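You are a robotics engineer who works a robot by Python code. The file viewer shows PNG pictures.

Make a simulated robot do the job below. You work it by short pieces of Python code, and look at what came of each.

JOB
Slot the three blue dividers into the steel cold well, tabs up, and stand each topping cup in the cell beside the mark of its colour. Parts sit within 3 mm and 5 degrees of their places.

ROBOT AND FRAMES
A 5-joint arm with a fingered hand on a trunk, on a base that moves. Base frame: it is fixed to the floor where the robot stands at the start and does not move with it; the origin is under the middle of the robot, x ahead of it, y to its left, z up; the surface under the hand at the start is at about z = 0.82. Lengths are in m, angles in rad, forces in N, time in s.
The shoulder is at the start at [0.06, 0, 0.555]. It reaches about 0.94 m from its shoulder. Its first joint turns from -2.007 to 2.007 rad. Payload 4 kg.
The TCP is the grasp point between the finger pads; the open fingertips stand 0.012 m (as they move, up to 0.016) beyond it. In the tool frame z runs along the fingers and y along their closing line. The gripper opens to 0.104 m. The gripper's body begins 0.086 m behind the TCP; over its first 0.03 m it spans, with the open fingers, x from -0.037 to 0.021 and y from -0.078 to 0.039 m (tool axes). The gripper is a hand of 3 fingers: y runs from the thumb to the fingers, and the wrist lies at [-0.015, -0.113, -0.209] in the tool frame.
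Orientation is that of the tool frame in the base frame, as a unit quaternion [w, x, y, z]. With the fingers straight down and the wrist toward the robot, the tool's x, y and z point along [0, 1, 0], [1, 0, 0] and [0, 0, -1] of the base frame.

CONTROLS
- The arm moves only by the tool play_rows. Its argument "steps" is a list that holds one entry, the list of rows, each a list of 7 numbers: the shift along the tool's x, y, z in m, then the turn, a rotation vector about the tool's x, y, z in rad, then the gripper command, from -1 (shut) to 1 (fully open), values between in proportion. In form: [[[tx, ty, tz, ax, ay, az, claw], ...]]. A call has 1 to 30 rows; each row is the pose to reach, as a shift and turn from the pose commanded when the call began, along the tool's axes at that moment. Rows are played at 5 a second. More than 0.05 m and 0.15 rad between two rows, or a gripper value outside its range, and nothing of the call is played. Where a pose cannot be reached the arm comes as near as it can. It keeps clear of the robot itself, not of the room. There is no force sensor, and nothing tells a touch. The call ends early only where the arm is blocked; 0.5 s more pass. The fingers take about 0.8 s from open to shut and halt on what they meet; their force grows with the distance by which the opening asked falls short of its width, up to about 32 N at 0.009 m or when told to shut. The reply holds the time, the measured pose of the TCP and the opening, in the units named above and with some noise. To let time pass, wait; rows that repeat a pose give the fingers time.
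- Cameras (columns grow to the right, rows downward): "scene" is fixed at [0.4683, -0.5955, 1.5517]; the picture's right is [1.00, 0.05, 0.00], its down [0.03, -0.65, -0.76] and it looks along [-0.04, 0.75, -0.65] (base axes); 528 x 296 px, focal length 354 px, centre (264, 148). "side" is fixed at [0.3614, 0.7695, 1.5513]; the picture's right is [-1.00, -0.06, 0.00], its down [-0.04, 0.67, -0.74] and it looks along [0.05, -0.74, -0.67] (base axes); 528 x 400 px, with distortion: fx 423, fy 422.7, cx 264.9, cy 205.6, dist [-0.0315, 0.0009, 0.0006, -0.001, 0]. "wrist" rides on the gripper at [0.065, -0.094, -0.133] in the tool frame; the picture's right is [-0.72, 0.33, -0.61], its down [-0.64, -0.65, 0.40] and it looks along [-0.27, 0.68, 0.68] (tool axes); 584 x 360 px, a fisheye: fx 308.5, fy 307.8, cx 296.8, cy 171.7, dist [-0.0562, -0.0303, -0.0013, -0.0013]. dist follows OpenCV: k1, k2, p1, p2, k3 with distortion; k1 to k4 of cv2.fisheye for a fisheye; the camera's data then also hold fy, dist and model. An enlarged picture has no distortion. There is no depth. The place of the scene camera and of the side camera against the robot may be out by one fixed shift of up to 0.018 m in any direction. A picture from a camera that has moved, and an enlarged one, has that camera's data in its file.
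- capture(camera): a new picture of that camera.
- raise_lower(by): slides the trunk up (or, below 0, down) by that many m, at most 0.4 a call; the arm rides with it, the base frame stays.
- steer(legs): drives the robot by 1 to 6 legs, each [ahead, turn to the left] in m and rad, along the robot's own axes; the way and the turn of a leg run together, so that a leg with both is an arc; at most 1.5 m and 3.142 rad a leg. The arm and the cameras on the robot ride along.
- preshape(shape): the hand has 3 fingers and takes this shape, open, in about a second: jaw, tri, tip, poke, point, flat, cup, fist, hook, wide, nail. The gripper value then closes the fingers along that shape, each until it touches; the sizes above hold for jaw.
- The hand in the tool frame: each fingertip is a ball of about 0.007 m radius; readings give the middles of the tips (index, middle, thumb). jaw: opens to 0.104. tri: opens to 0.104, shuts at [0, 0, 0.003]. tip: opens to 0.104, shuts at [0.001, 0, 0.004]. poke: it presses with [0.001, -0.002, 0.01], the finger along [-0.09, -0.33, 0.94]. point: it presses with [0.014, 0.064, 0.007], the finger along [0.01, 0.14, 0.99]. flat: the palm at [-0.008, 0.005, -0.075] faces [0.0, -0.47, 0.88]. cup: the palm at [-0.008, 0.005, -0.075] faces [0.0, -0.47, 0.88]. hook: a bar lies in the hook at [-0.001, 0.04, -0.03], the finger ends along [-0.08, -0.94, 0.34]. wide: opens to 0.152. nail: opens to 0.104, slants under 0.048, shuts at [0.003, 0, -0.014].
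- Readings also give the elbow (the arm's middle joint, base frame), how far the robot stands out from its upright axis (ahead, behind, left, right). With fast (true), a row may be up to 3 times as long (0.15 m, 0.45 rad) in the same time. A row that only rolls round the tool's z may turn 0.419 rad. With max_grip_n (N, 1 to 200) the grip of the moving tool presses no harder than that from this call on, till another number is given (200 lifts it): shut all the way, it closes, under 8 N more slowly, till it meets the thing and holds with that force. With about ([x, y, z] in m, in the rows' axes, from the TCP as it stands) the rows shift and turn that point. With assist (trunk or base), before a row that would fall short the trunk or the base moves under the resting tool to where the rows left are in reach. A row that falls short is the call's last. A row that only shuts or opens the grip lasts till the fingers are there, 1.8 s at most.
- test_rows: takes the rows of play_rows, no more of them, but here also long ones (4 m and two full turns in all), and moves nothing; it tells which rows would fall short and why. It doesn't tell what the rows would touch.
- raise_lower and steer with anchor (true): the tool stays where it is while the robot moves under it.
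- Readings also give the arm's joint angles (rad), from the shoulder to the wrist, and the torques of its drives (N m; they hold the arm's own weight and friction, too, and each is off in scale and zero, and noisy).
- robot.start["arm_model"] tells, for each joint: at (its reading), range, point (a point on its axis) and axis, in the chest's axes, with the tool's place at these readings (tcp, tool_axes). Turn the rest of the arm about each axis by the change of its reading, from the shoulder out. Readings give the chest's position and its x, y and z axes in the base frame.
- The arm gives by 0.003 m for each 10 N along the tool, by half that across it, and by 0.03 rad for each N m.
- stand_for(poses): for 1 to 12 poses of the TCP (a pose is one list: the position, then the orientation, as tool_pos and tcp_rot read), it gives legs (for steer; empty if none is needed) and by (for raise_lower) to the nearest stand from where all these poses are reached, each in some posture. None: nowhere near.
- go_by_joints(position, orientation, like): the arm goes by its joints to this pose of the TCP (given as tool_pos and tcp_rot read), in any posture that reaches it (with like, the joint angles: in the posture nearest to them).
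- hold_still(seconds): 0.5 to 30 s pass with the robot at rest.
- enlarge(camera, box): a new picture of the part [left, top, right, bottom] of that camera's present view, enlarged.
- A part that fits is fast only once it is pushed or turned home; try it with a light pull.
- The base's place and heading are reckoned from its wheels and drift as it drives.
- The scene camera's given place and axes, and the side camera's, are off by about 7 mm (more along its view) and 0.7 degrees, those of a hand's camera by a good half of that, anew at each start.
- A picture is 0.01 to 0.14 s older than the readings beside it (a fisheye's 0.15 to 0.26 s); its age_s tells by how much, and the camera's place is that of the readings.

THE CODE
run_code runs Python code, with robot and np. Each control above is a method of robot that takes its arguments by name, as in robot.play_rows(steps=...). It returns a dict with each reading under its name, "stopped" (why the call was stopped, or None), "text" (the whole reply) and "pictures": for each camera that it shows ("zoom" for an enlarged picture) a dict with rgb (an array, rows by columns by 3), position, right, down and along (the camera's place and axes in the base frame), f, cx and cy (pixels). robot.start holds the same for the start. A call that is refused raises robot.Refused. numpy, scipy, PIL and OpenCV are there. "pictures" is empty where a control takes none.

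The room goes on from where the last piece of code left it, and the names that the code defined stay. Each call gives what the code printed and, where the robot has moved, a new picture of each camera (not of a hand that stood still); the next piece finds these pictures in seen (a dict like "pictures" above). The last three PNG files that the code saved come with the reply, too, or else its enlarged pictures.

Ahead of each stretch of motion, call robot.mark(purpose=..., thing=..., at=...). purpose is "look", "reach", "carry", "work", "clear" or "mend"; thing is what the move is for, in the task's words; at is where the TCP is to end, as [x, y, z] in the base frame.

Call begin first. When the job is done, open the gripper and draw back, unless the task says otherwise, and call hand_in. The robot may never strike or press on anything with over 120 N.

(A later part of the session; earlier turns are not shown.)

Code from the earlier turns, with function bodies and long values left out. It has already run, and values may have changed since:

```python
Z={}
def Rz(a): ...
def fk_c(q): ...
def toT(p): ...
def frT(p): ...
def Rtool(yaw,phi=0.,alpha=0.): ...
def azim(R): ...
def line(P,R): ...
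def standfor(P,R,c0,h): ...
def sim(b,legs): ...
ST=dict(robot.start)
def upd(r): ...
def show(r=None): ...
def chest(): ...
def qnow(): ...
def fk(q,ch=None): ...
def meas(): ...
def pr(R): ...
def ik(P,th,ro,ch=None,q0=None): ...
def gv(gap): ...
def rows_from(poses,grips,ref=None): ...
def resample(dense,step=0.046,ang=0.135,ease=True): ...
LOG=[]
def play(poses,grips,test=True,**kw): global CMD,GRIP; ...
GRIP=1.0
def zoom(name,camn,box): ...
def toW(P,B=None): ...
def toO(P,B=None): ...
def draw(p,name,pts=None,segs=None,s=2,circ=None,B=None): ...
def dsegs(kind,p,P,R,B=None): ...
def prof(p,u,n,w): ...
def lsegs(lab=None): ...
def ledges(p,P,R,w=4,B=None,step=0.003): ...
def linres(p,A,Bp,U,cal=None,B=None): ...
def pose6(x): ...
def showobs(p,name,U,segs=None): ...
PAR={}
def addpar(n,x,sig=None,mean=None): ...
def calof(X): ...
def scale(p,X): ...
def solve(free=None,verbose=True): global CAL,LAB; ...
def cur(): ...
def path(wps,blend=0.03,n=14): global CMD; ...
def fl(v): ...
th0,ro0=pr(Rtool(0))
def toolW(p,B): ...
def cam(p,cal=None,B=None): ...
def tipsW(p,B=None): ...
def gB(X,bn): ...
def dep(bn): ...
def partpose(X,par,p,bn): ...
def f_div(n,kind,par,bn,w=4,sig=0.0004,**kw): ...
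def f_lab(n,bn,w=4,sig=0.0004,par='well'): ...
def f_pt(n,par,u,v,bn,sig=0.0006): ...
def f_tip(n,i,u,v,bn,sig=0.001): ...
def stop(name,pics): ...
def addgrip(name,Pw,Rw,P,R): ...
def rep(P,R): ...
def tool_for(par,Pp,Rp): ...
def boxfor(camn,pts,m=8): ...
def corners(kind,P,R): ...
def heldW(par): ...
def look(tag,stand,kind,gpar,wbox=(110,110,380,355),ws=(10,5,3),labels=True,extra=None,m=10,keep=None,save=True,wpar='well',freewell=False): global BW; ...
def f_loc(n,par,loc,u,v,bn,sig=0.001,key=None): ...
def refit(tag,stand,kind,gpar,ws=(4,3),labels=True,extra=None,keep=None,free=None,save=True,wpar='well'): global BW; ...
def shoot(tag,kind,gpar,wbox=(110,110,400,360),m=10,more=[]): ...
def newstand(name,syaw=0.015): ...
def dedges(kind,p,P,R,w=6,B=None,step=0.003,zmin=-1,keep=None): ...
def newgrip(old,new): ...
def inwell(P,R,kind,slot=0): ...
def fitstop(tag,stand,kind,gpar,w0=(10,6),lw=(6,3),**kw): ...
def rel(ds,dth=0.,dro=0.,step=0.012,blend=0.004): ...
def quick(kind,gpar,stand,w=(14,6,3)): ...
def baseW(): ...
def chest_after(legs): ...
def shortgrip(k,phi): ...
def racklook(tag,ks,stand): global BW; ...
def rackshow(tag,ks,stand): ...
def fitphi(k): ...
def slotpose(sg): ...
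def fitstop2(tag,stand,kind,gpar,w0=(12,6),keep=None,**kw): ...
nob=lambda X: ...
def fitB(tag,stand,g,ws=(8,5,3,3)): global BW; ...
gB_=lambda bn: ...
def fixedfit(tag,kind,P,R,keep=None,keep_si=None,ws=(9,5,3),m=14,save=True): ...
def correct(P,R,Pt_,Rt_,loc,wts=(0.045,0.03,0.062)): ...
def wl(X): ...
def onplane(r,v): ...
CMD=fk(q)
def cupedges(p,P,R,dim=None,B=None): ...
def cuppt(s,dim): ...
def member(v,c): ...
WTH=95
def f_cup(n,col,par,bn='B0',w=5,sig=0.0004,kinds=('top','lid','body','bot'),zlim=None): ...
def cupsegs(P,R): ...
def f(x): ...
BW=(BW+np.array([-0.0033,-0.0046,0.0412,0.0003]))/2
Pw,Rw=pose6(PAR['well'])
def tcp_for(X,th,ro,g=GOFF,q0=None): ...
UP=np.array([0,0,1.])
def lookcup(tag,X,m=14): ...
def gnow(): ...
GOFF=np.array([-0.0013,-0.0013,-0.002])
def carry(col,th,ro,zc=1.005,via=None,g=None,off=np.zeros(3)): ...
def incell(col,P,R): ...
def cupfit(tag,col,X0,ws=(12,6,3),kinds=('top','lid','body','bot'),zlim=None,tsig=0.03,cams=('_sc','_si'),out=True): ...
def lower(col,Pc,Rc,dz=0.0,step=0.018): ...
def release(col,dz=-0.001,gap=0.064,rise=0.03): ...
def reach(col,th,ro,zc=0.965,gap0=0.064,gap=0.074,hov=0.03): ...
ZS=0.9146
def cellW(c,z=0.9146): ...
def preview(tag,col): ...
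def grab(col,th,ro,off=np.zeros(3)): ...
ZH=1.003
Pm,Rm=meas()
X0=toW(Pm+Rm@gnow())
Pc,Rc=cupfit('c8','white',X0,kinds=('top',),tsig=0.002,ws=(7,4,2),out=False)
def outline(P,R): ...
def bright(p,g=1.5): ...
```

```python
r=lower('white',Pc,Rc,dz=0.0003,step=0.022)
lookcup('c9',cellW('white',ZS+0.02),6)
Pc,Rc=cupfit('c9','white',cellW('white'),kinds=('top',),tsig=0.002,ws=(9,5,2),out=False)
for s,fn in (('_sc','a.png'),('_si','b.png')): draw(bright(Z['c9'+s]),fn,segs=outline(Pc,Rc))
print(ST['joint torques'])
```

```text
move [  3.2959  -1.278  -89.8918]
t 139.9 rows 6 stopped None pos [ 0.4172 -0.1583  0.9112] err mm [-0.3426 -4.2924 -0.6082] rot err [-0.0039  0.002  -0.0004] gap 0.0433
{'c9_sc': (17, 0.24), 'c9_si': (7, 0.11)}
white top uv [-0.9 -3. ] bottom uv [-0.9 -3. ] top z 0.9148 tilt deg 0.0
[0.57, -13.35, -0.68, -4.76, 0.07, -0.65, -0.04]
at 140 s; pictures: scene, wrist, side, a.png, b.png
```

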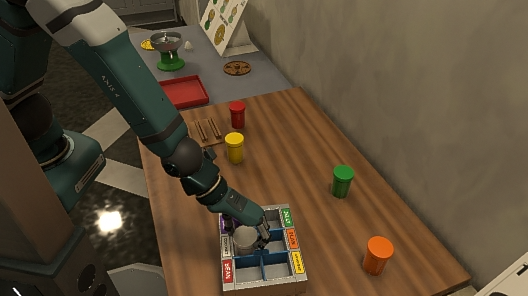

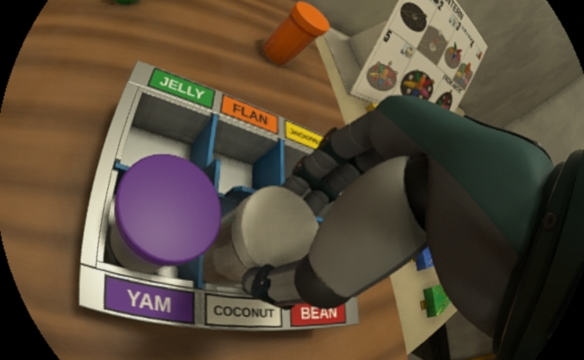

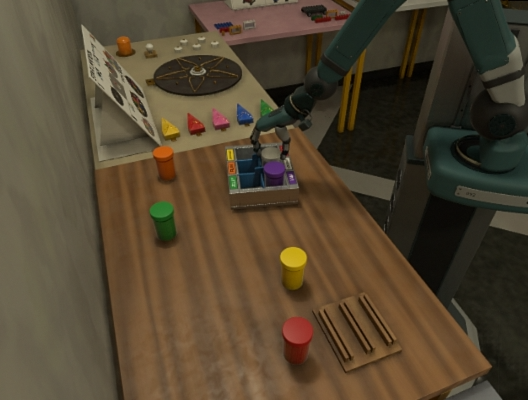

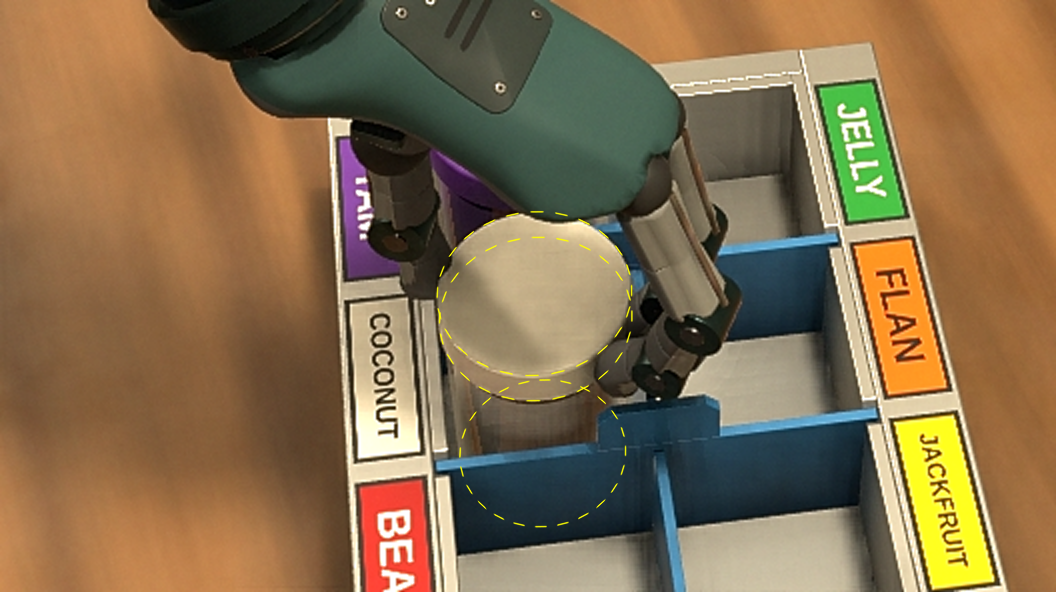

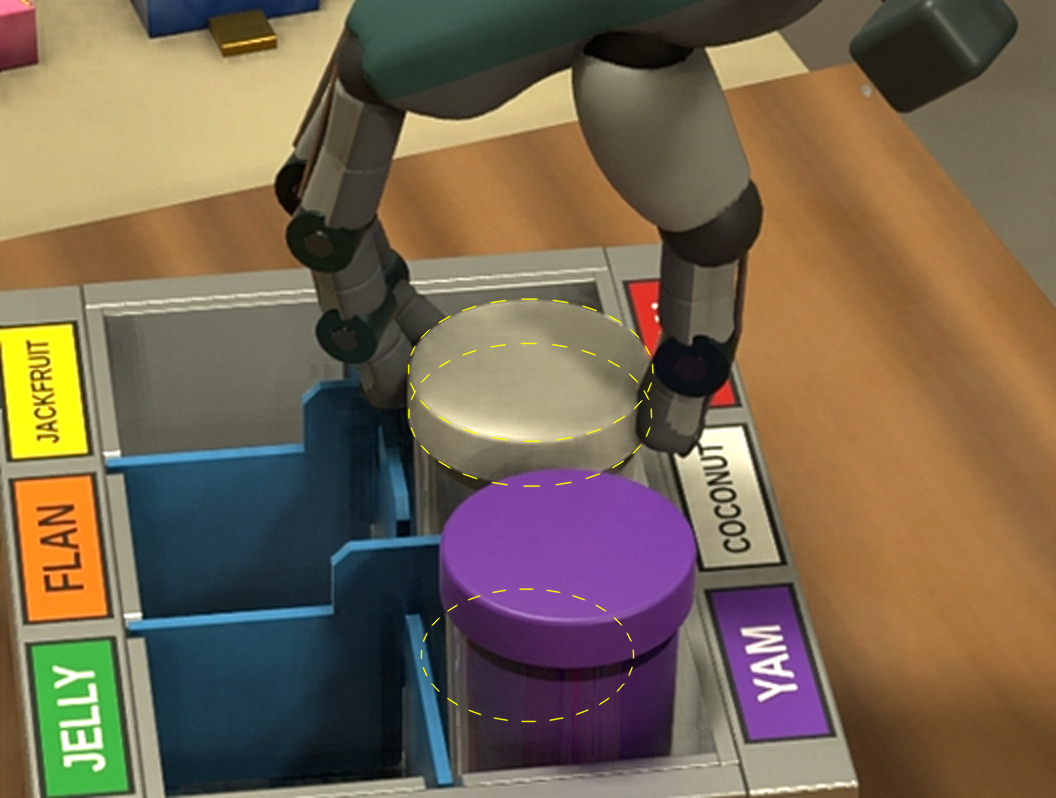

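```python
def nudge(col,Pc,lift=0.002,k=1.0):
    d=(cellW(col)-Pc); d[:2]*=k; print('nudge',d*1000)
    P,th,ro,q=cur(); global CMD; CMD=fk(q)
    ps=[fk(ik(P+Rz(-BW[2])@np.array(x),th,ro,q0=q)) for x in ([d[0]*.3,d[1]*.3,lift],[d[0]*.8,d[1]*.8,lift],[d[0],d[1],d[2]])]
    return play(ps,-1.0)
r=nudge('white',Pc)
lookcup('c10',cellW('white',ZS+0.02),6)
Pc,Rc=cupfit('c10','white',cellW('white'),kinds=('top',),tsig=0.002,ws=(9,5,2),out=False)
for s,fn in (('_sc','a.png'),('_si','b.png')): draw(bright(Z['c10'+s]),fn,segs=outline(Pc,Rc))
print(ST['joint torques'])
for l in LOG[-6:]: print(l[0],l[1],l[3])
```

```text
nudge [ 0.3145  3.0964 -0.206 ]
t 140.7 rows 3 stopped None pos [ 0.4178 -0.1541  0.9112] err mm [0.1631 1.1185 0.206 ] rot err [-0.0015 -0.0013  0.0039] gap 0.0433
{'c10_sc': (19, 0.23), 'c10_si': (7, 0.13)}
white top uv [-0.7 -0.2] bottom uv [-0.7 -0.2] top z 0.9148 tilt deg 0.0
[-0.67, -13.84, -0.58, -4.34, 0.03, -0.37, 0.02]
131.4 [0.5855 0.4042 0.9321] [0.827 1.052 0.963 0.482 0.   ]
132.3 [0.5864 0.4028 0.8987] [ 0.831  1.101  0.963  0.431 -0.002]
134.0 [0.5863 0.4026 0.8989] [ 0.831  1.1    0.963  0.431 -0.002]
138.3 [ 0.4143 -0.1526  1.0017] [1.71  0.202 2.203 0.093 0.009]
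139.9 [ 0.4172 -0.1583  0.9112] [ 1.716  0.431  2.22  -0.152  0.003]
140.7 [ 0.4178 -0.1541  0.9112] [ 1.709  0.429  2.225 -0.155  0.002]
at 141 s; pictures: scene, wrist, side, a.png, b.png
```

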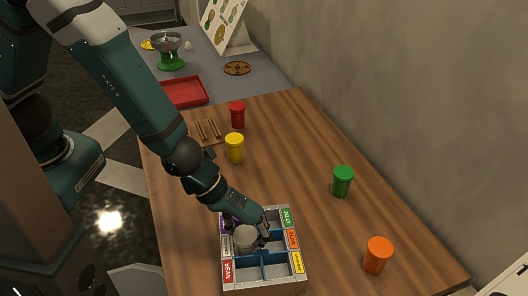

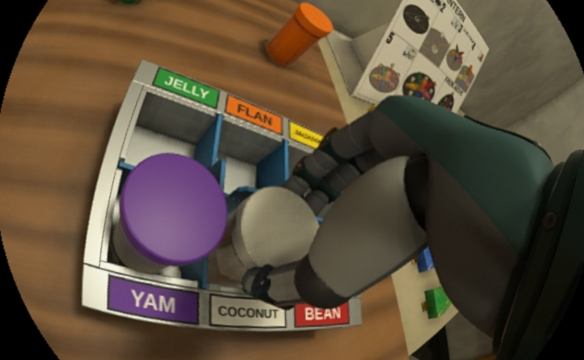

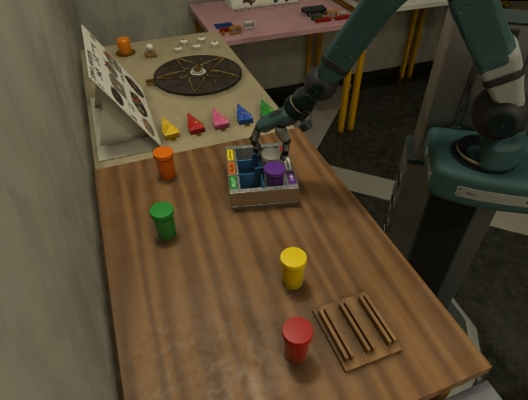

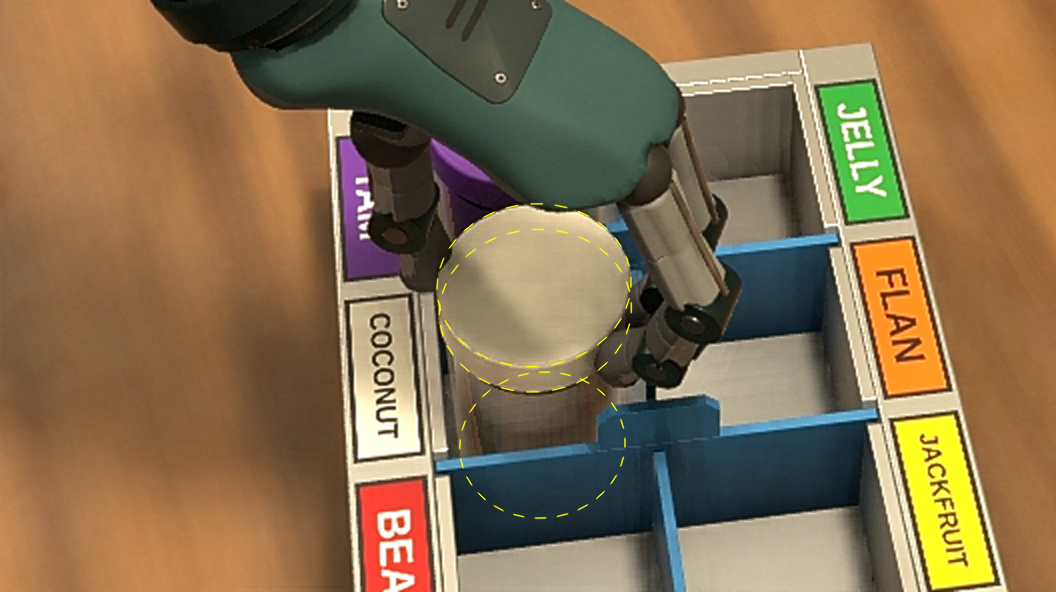

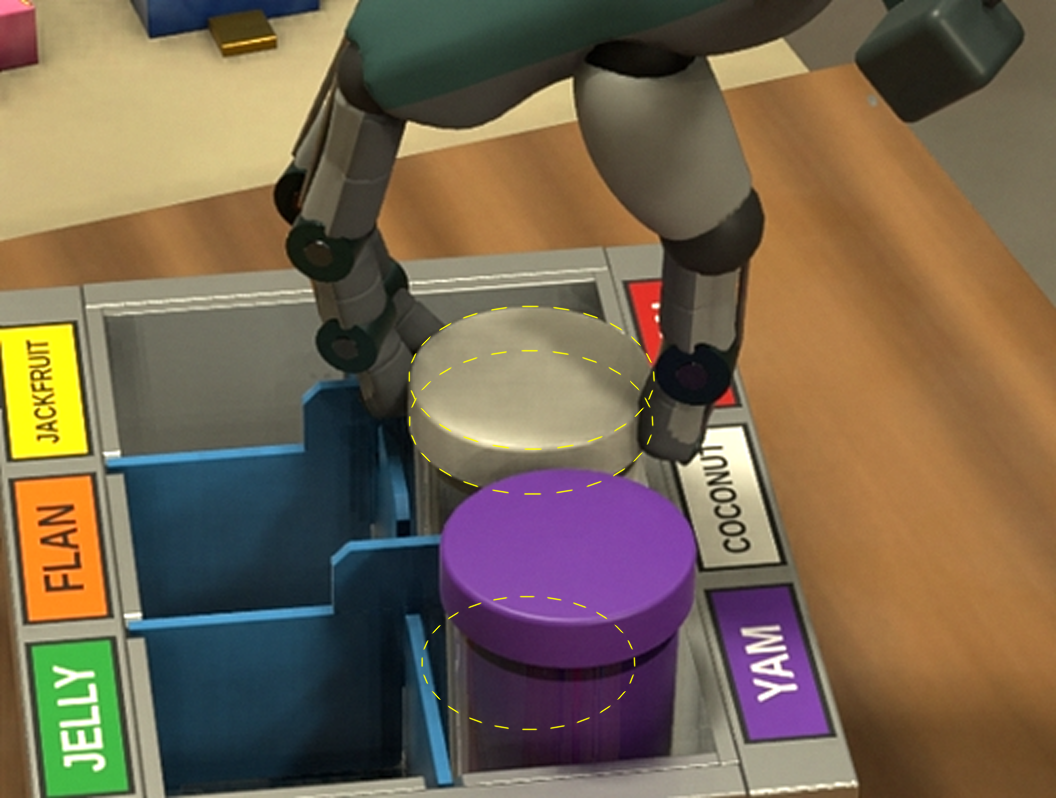

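```python
def release(col,gap=0.064,rise=0.03):
    P,th,ro,q=cur()
    robot.mark(purpose='clear',thing=col+' topping cup',at=fl(P+UP*rise))
    return play([CMD],[gv(gap)],test=False)
r=release('white'); print(r['text'])
lookcup('c11',cellW('white',ZS+0.02),6)
Pc,Rc=cupfit('c11','white',cellW('white'),kinds=('top',),tsig=0.002,ws=(9,5,2),out=False)
if ST['finger_gap']>0.06 and np.linalg.norm(Pc-cellW('white'))<0.002:
    r=reach('red',th0,ro0)
    preview('c12','red')
```

```text
t 141.8 rows 1 stopped None pos [ 0.4175 -0.1537  0.9104] err mm [-0.1369  1.5185 -0.594 ] rot err [-0.0011  0.0015  0.0039] gap 0.0646
t: 141.8
tool_pos: [0.4175, -0.1537, 0.9104]
tcp_rot: [-0.002, 0.81, 0.586, -0.001]
finger_gap: 0.0646
shape: jaw
fingertips: [[0.0055, 0.0392, 0.0035], [-0.0111, 0.0405, 0.0043], [0.0005, -0.0406, 0.0034]]
joint angles: [1.709, 0.435, 0.0, 2.224, 0.0, -0.159, 0.002]
joint torques: [-0.02, -14.71, -0.68, -5.56, 0.07, -0.69, -0.03]
elbow: [0.1176, -0.0724, 1.4133]
joints allow a turn about the tool's z of: [0.0, 0.0]
trunk travel left (down, up): [-0.636, 0.354]
robot x, y, heading: [-0.0586, -0.0799, 1.39]
stands out: [0.286, 0.286, 0.326, 0.554]
chest position: [-0.0609, -0.0757, 1.1222]
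chest axes: [[0.1782, 0.984, 0.0], [-0.984, 0.1782, 0.0001], [0.0001, 0.0, 1.0]]
{'c11_sc': (18, 0.18), 'c11_si': (10, 0.15)}
white top uv [-0.8 -0.1] bottom uv [-0.8 -0.1] top z 0.9148 tilt deg 0.0
t 145.1 rows 14 stopped None pos [0.3608 0.3535 0.9308] err mm [ 0.7414 -1.13    0.6331] rot err [ 0.0019 -0.0009 -0.0024] gap 0.0746
cup in tool [ 0.     -0.0012  0.0286]
at 145 s; pictures: scene, wrist, side, a.png, b.png
```

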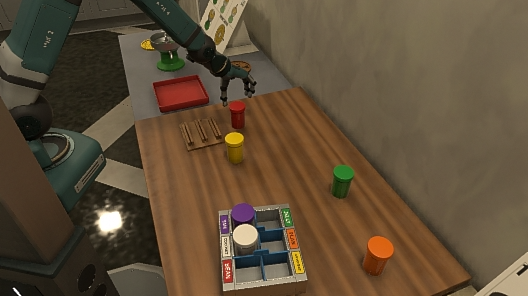

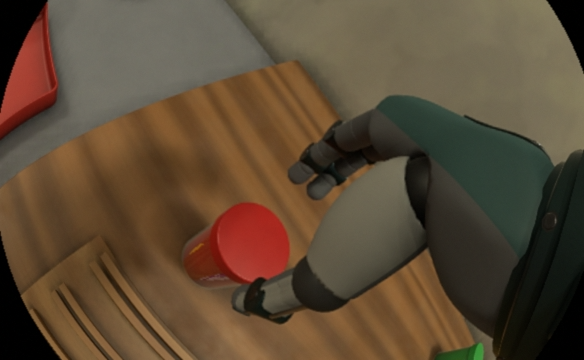

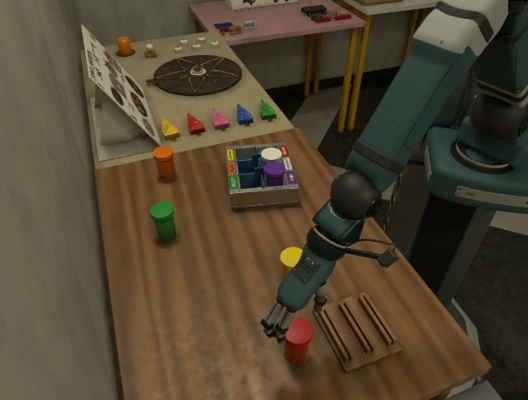

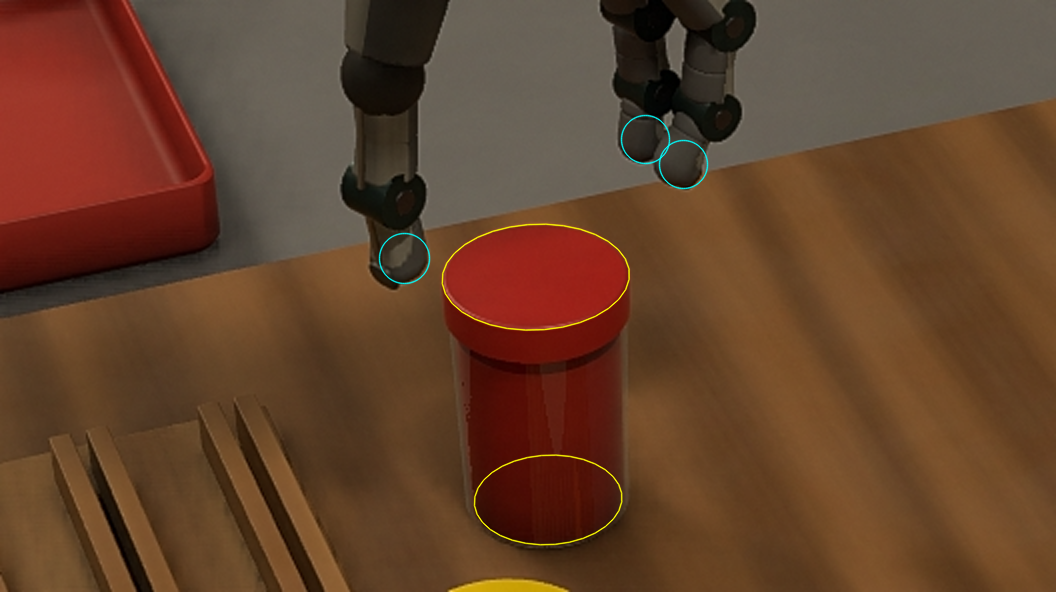

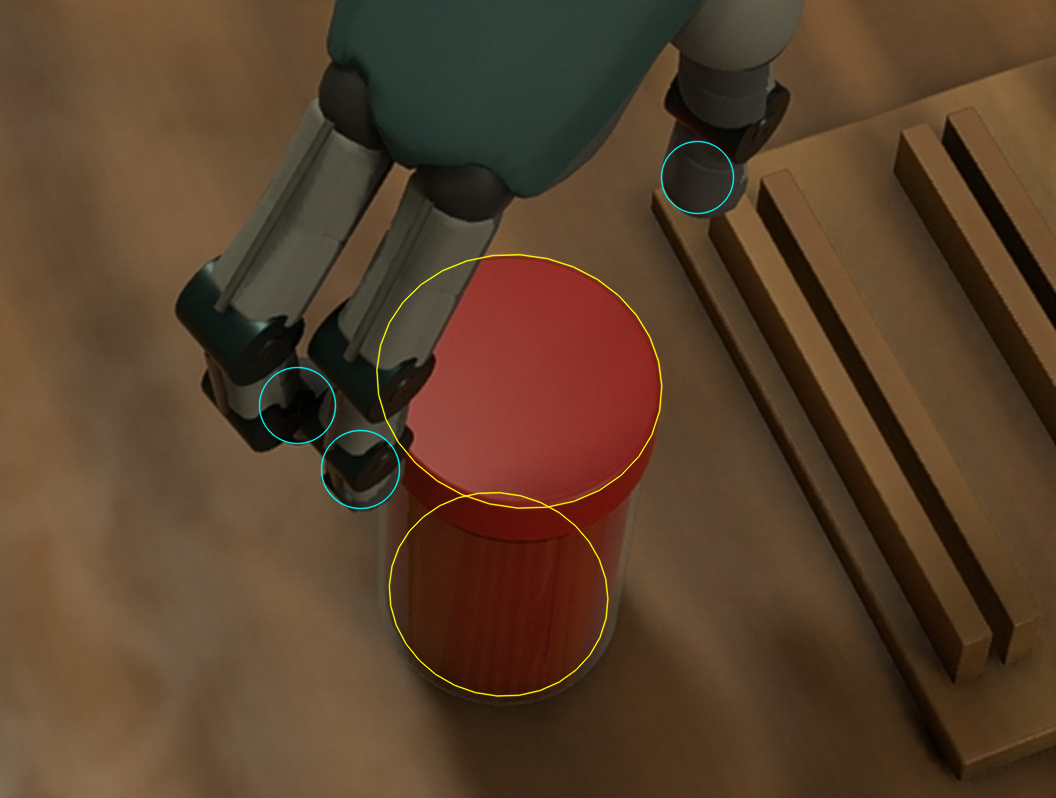

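```python
r=grab('red',th0,ro0)
if r is not None and 0.042<ST['finger_gap']<0.05:
    r=carry('red',th0,ro0,zc=1.02)
    print(np.array(ST['fingertips']))
    lookcup('c13',cellW('red',ZH),6)
    Pm,Rm=meas(); X0=toW(Pm+Rm@gnow())
    Pc,Rc=cupfit('c13','red',X0,out=False); print('vs model',(Pc-X0)*1000)
    Pc,Rc=cupfit('c13','red',X0,kinds=('top',),tsig=0.002,ws=(9,5,2),out=False); print('vs model',(Pc-X0)*1000)
    for s,fn in (('_sc','a.png'),('_si','b.png')): draw(bright(Z['c13'+s]),fn,segs=outline(Pc,Rc))
```

```text
t 146.2 rows 3 stopped None pos [0.3597 0.3552 0.9012] err mm [-0.3589  0.57    1.0331] rot err [ 0.0001 -0.     -0.0022] gap 0.0746
cup in tool [-0.002  -0.0014 -0.001 ]
t 147.9 rows 1 stopped None pos [0.3606 0.3547 0.9004] err mm [0.5411 0.07   0.2331] rot err [ 0.0001 -0.     -0.0022] gap 0.0451
[[ 0.0062  0.0281  0.0038]
 [-0.0108  0.0293  0.004 ]
 [ 0.0001 -0.0318  0.0031]]
t 152.1 rows 18 stopped None pos [ 0.4257 -0.2122  1.0003] err mm [ 1.407   1.2798 -0.6257] rot err [-0.0022 -0.004   0.0048] gap 0.0444
[[ 0.0062  0.0281  0.0038]
 [-0.0117  0.0275  0.0034]
 [ 0.0001 -0.0318  0.0031]]
{'c13_sc': (58, 0.95), 'c13_si': (72, 0.85)}
red top uv [-1.9 -0. ] bottom uv [-2.5 -0.1] top z 1.0041 tilt deg 0.5
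vs model [-2.9653 -1.8385  1.7078]
{'c13_sc': (24, 0.33), 'c13_si': (25, 0.08)}
red top uv [-1.7 -0.1] bottom uv [-1.7 -0.1] top z 1.0039 tilt deg 0.0
vs model [-2.7835 -1.8742  1.5384]
at 152 s; pictures: scene, wrist, side, a.png, b.png
```

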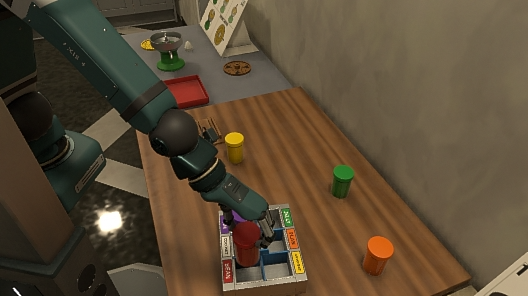

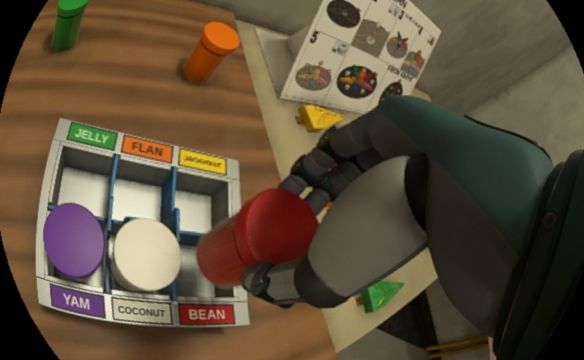

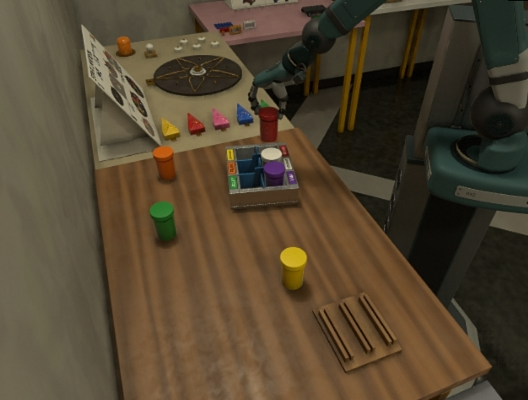

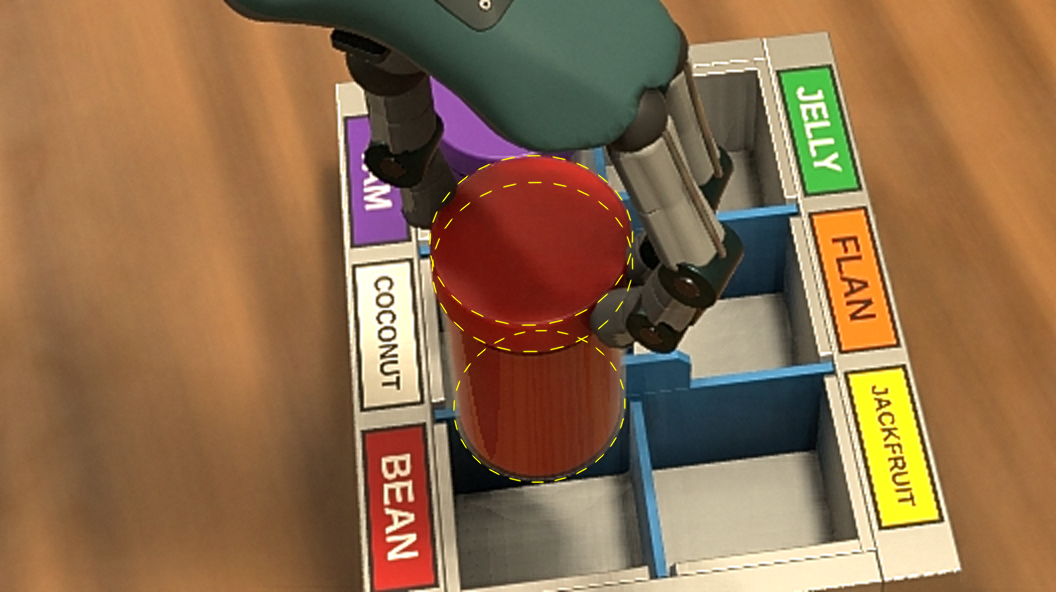

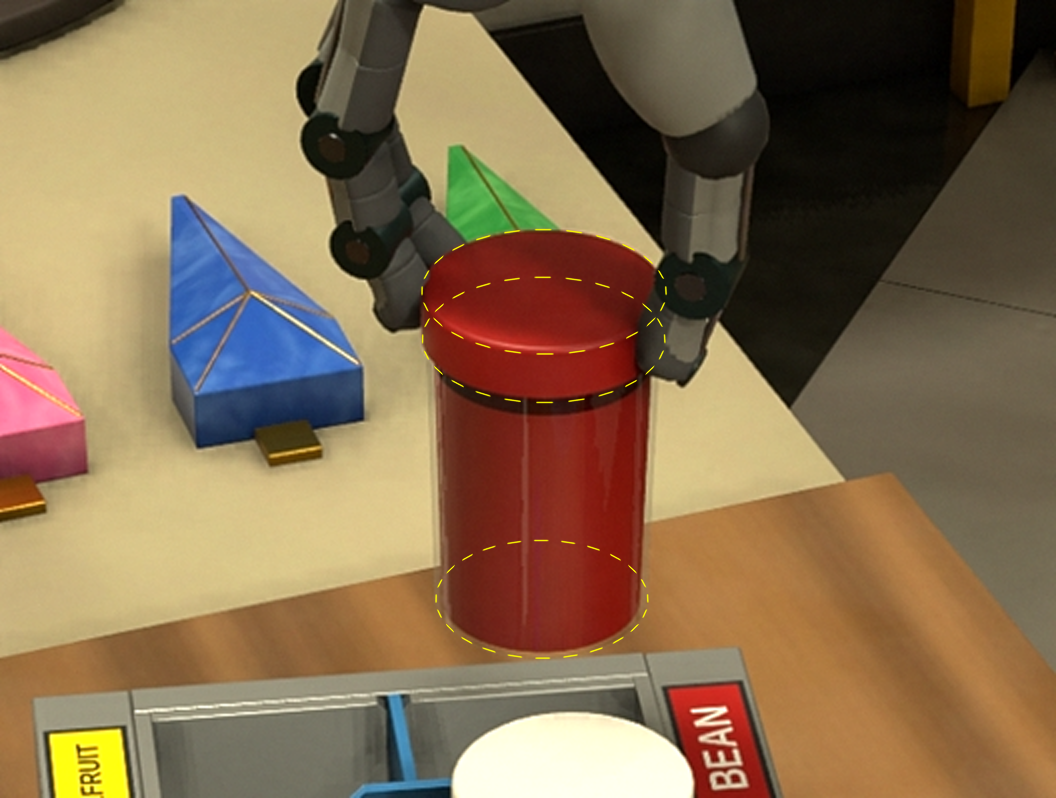

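```python
def check(tag,col,z=None):
    lookcup(tag,cellW(col,ZS+0.02),6)
    Pc,Rc=cupfit(tag,col,cellW(col,z or ZS),kinds=('top',),tsig=0.002,ws=(10,5,2),out=False)
    for s,fn in (('_sc','a.png'),('_si','b.png')): draw(bright(Z[tag+s]),fn,segs=outline(Pc,Rc))
    return Pc,Rc
r=lower('red',Pc,Rc,dz=0.006,step=0.022)
Pc,Rc=check('c14','red',ZS+0.006)
```

```text
move [  1.6684   0.4397 -83.3071]
t 153.5 rows 5 stopped None pos [ 0.4285 -0.2125  0.9171] err mm [ 1.1155 -0.6733  0.1071] rot err [-0.001   0.0015  0.0002] gap 0.044
{'c14_sc': (18, 0.42), 'c14_si': (25, 0.28)}
red top uv [ 0.4 -0.9] bottom uv [ 0.5 -0.9] top z 0.9191 tilt deg 0.0
at 153 s; pictures: scene, wrist, side, a.png, b.png
```

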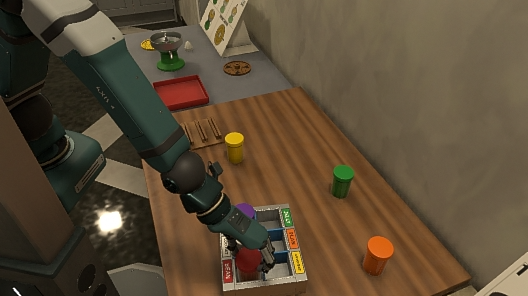

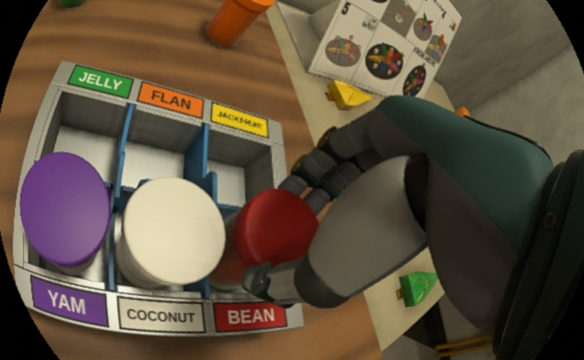

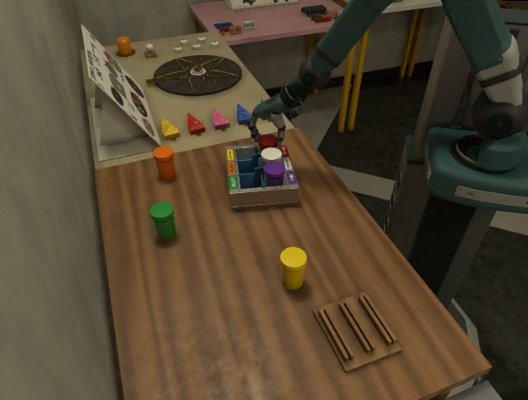

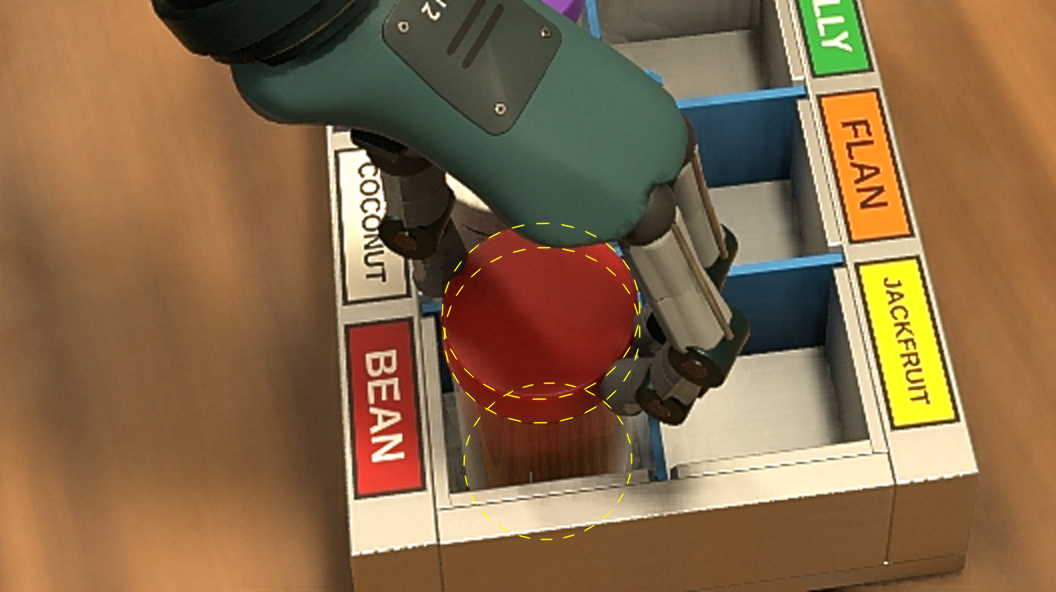

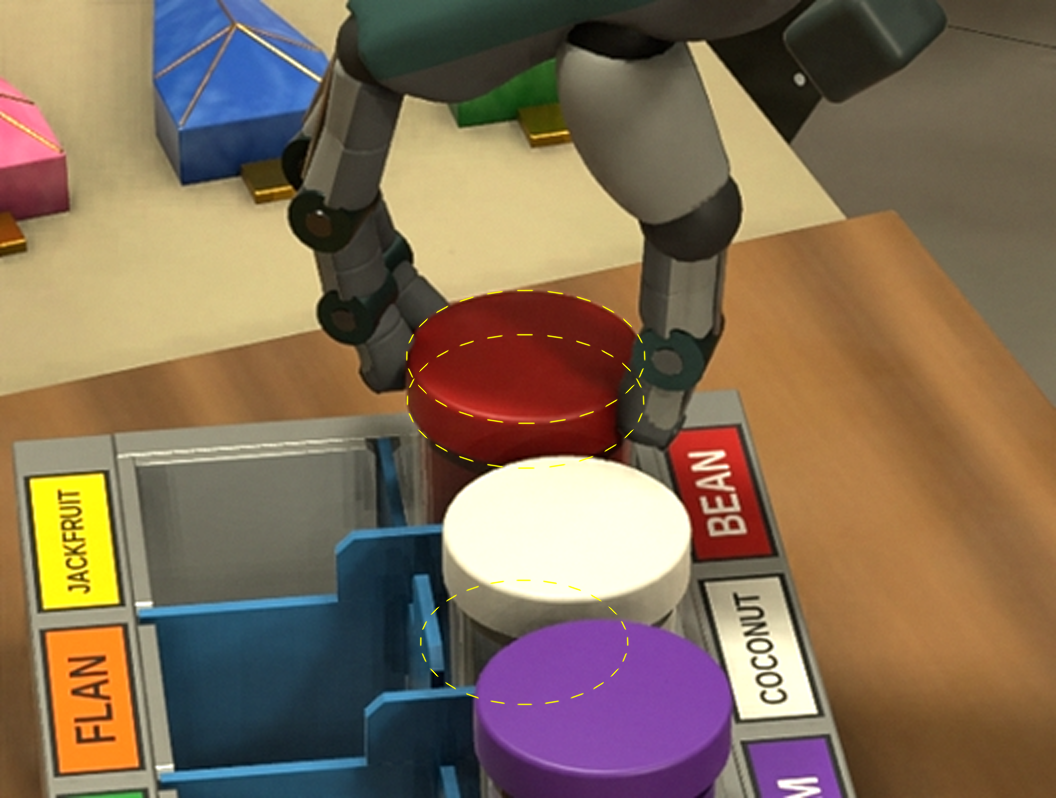

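```python
def setdown(col,Pc,k=0.6,extra=0.0005):
    d=cellW(col)-Pc; d[:2]*=k; d[2]-=extra; print('setdown',d*1000)
    P,th,ro,q=cur(); global CMD; CMD=fk(q)
    ps=[fk(ik(P+Rz(-BW[2])@np.array(x),th,ro,q0=q)) for x in ([d[0],d[1],d[2]*.55],d)]
    return play(ps,-1.0)
r=setdown('red',Pc)
Pc,Rc=check('c15','red')
if np.linalg.norm((Pc-cellW('red'))[:2])<0.0018 and Pc[2]<ZS+0.0012:
    r=release('red'); Pc,Rc=check('c16','red')
for c in ['green','orange','yellow']:
    for phi in (0,8,12,15,18,21):
        th,ro=pr(Rtool(0,np.radians(phi)))
        P=tcp_for(cellW(c),th,ro,g=GOFF); q=ik(P,th,ro,q0=qnow()); R1=Rz(BW[2])@fk(q)[1]
        y=Rw.T@R1[:,1]; 
        P2=tcp_for(PAR['c'+c][:3],th,ro,g=GOFF); q2=ik(P2,th,ro,q0=qnow())
        print(c,phi,'beta %.1f'%np.degrees(np.arctan2(y[1],y[0])),'y_z %.3f'%y[2],'x_z %.3f'%R1[2,0],q,q2)
```

```text
setdown [-0.3506  0.456  -5.0433]
t 154.2 rows 2 stopped None pos [ 0.4267 -0.2108  0.9126] err mm [-1.4678  1.2305  0.5433] rot err [ 0.0012 -0.0018 -0.0023] gap 0.044
{'c15_sc': (18, 0.68), 'c15_si': (25, 0.11)}
red top uv [-1.2 -0.1] bottom uv [-1.2 -0.1] top z 0.9146 tilt deg 0.0
t 155.2 rows 1 stopped None pos [ 0.4268 -0.2108  0.9124] err mm [-1.3678  1.2305  0.3433] rot err [ 0.0012 -0.0018 -0.0023] gap 0.0654
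{'c16_sc': (18, 0.33), 'c16_si': (26, 0.08)}
red top uv [-1.1 -0.1] bottom uv [-1.1 -0.1] top z 0.9146 tilt deg 0.0
green 0 beta -17.9 y_z -0.000 x_z -0.000 [ 1.5534  0.4829  2.1127 -0.0997 -0.0003] [ 1.3154  0.9385  1.276   0.2813 -0.0003]
green 8 beta -6.5 y_z -0.000 x_z -0.139 [ 1.5372  0.4817  2.1153 -0.114  -0.2297] [ 1.3037  0.9365  1.2805  0.2661 -0.2297]
green 12 beta -1.1 y_z -0.000 x_z -0.208 [ 1.5293  0.4802  2.1255 -0.1383 -0.3398] [ 1.2979  0.9308  1.2966  0.2399 -0.3398]
green 15 beta 2.8 y_z -0.000 x_z -0.259 [ 1.5235  0.4789  2.1366 -0.1636 -0.4192] [ 1.2937  0.9251  1.314   0.2128 -0.4192]
green 18 beta 6.4 y_z -0.000 x_z -0.309 [ 1.5179  0.4777  2.1503 -0.1946 -0.4954] [ 1.2897  0.9185  1.335   0.1799 -0.4954]
green 21 beta 9.9 y_z -0.000 x_z -0.358 [ 1.5127  0.477   2.166  -0.2308 -0.5681] [ 1.2859  0.9114  1.359   0.1418 -0.5681]
orange 0 beta -24.0 y_z -0.000 x_z -0.000 [ 1.6594  0.5208  2.0411 -0.066  -0.0003] [ 1.6155  1.1316  0.8958  0.4684 -0.0003]
orange 8 beta -12.6 y_z -0.000 x_z -0.139 [ 1.6438  0.5196  2.0438 -0.0803 -0.2297] [ 1.6047  1.1283  0.9026  0.4522 -0.2297]
orange 12 beta -7.2 y_z -0.000 x_z -0.208 [ 1.6362  0.5177  2.0543 -0.1047 -0.3398] [ 1.5993  1.1184  0.9267  0.4222 -0.3398]
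orange 15 beta -3.4 y_z -0.000 x_z -0.259 [ 1.6306  0.5161  2.0657 -0.1299 -0.4192] [ 1.5954  1.1083  0.9521  0.3914 -0.4192]
orange 18 beta 0.3 y_z -0.000 x_z -0.309 [ 1.6253  0.5145  2.0797 -0.1608 -0.4954] [ 1.5917  1.0967  0.9824  0.3544 -0.4954]
orange 21 beta 3.7 y_z -0.000 x_z -0.358 [ 1.6202  0.5132  2.0959 -0.1969 -0.5681] [ 1.5881  1.0842  1.016   0.312  -0.5681]
yellow 0 beta -29.5 y_z -0.000 x_z -0.000 [ 1.7565  0.5708  1.9462 -0.0211 -0.0003] [ 0.9655  0.4104  2.3123 -0.2269 -0.0003]
yellow 8 beta -18.2 y_z -0.000 x_z -0.139 [ 1.7417  0.5695  1.949  -0.0355 -0.2297] [ 0.9473  0.4094  2.3147 -0.2411 -0.2297]
yellow 12 beta -12.8 y_z -0.000 x_z -0.208 [ 1.7344  0.5672  1.9599 -0.0598 -0.3398] [ 0.9383  0.4092  2.3241 -0.2659 -0.3398]
yellow 15 beta -9.0 y_z -0.000 x_z -0.259 [ 1.729   0.5651  1.9718 -0.0851 -0.4192] [ 0.9318  0.4093  2.3343 -0.2918 -0.4192]
yellow 18 beta -5.4 y_z -0.000 x_z -0.309 [ 1.724   0.563   1.9863 -0.1159 -0.4954] [ 0.9255  0.4101  2.3469 -0.3236 -0.4954]
yellow 21 beta -2.0 y_z -0.000 x_z -0.358 [ 1.7192  0.561   2.0031 -0.1519 -0.5681] [ 0.9197  0.4118  2.3613 -0.3609 -0.5681]
at 155 s; pictures: scene, wrist, side, a.png, b.png
```

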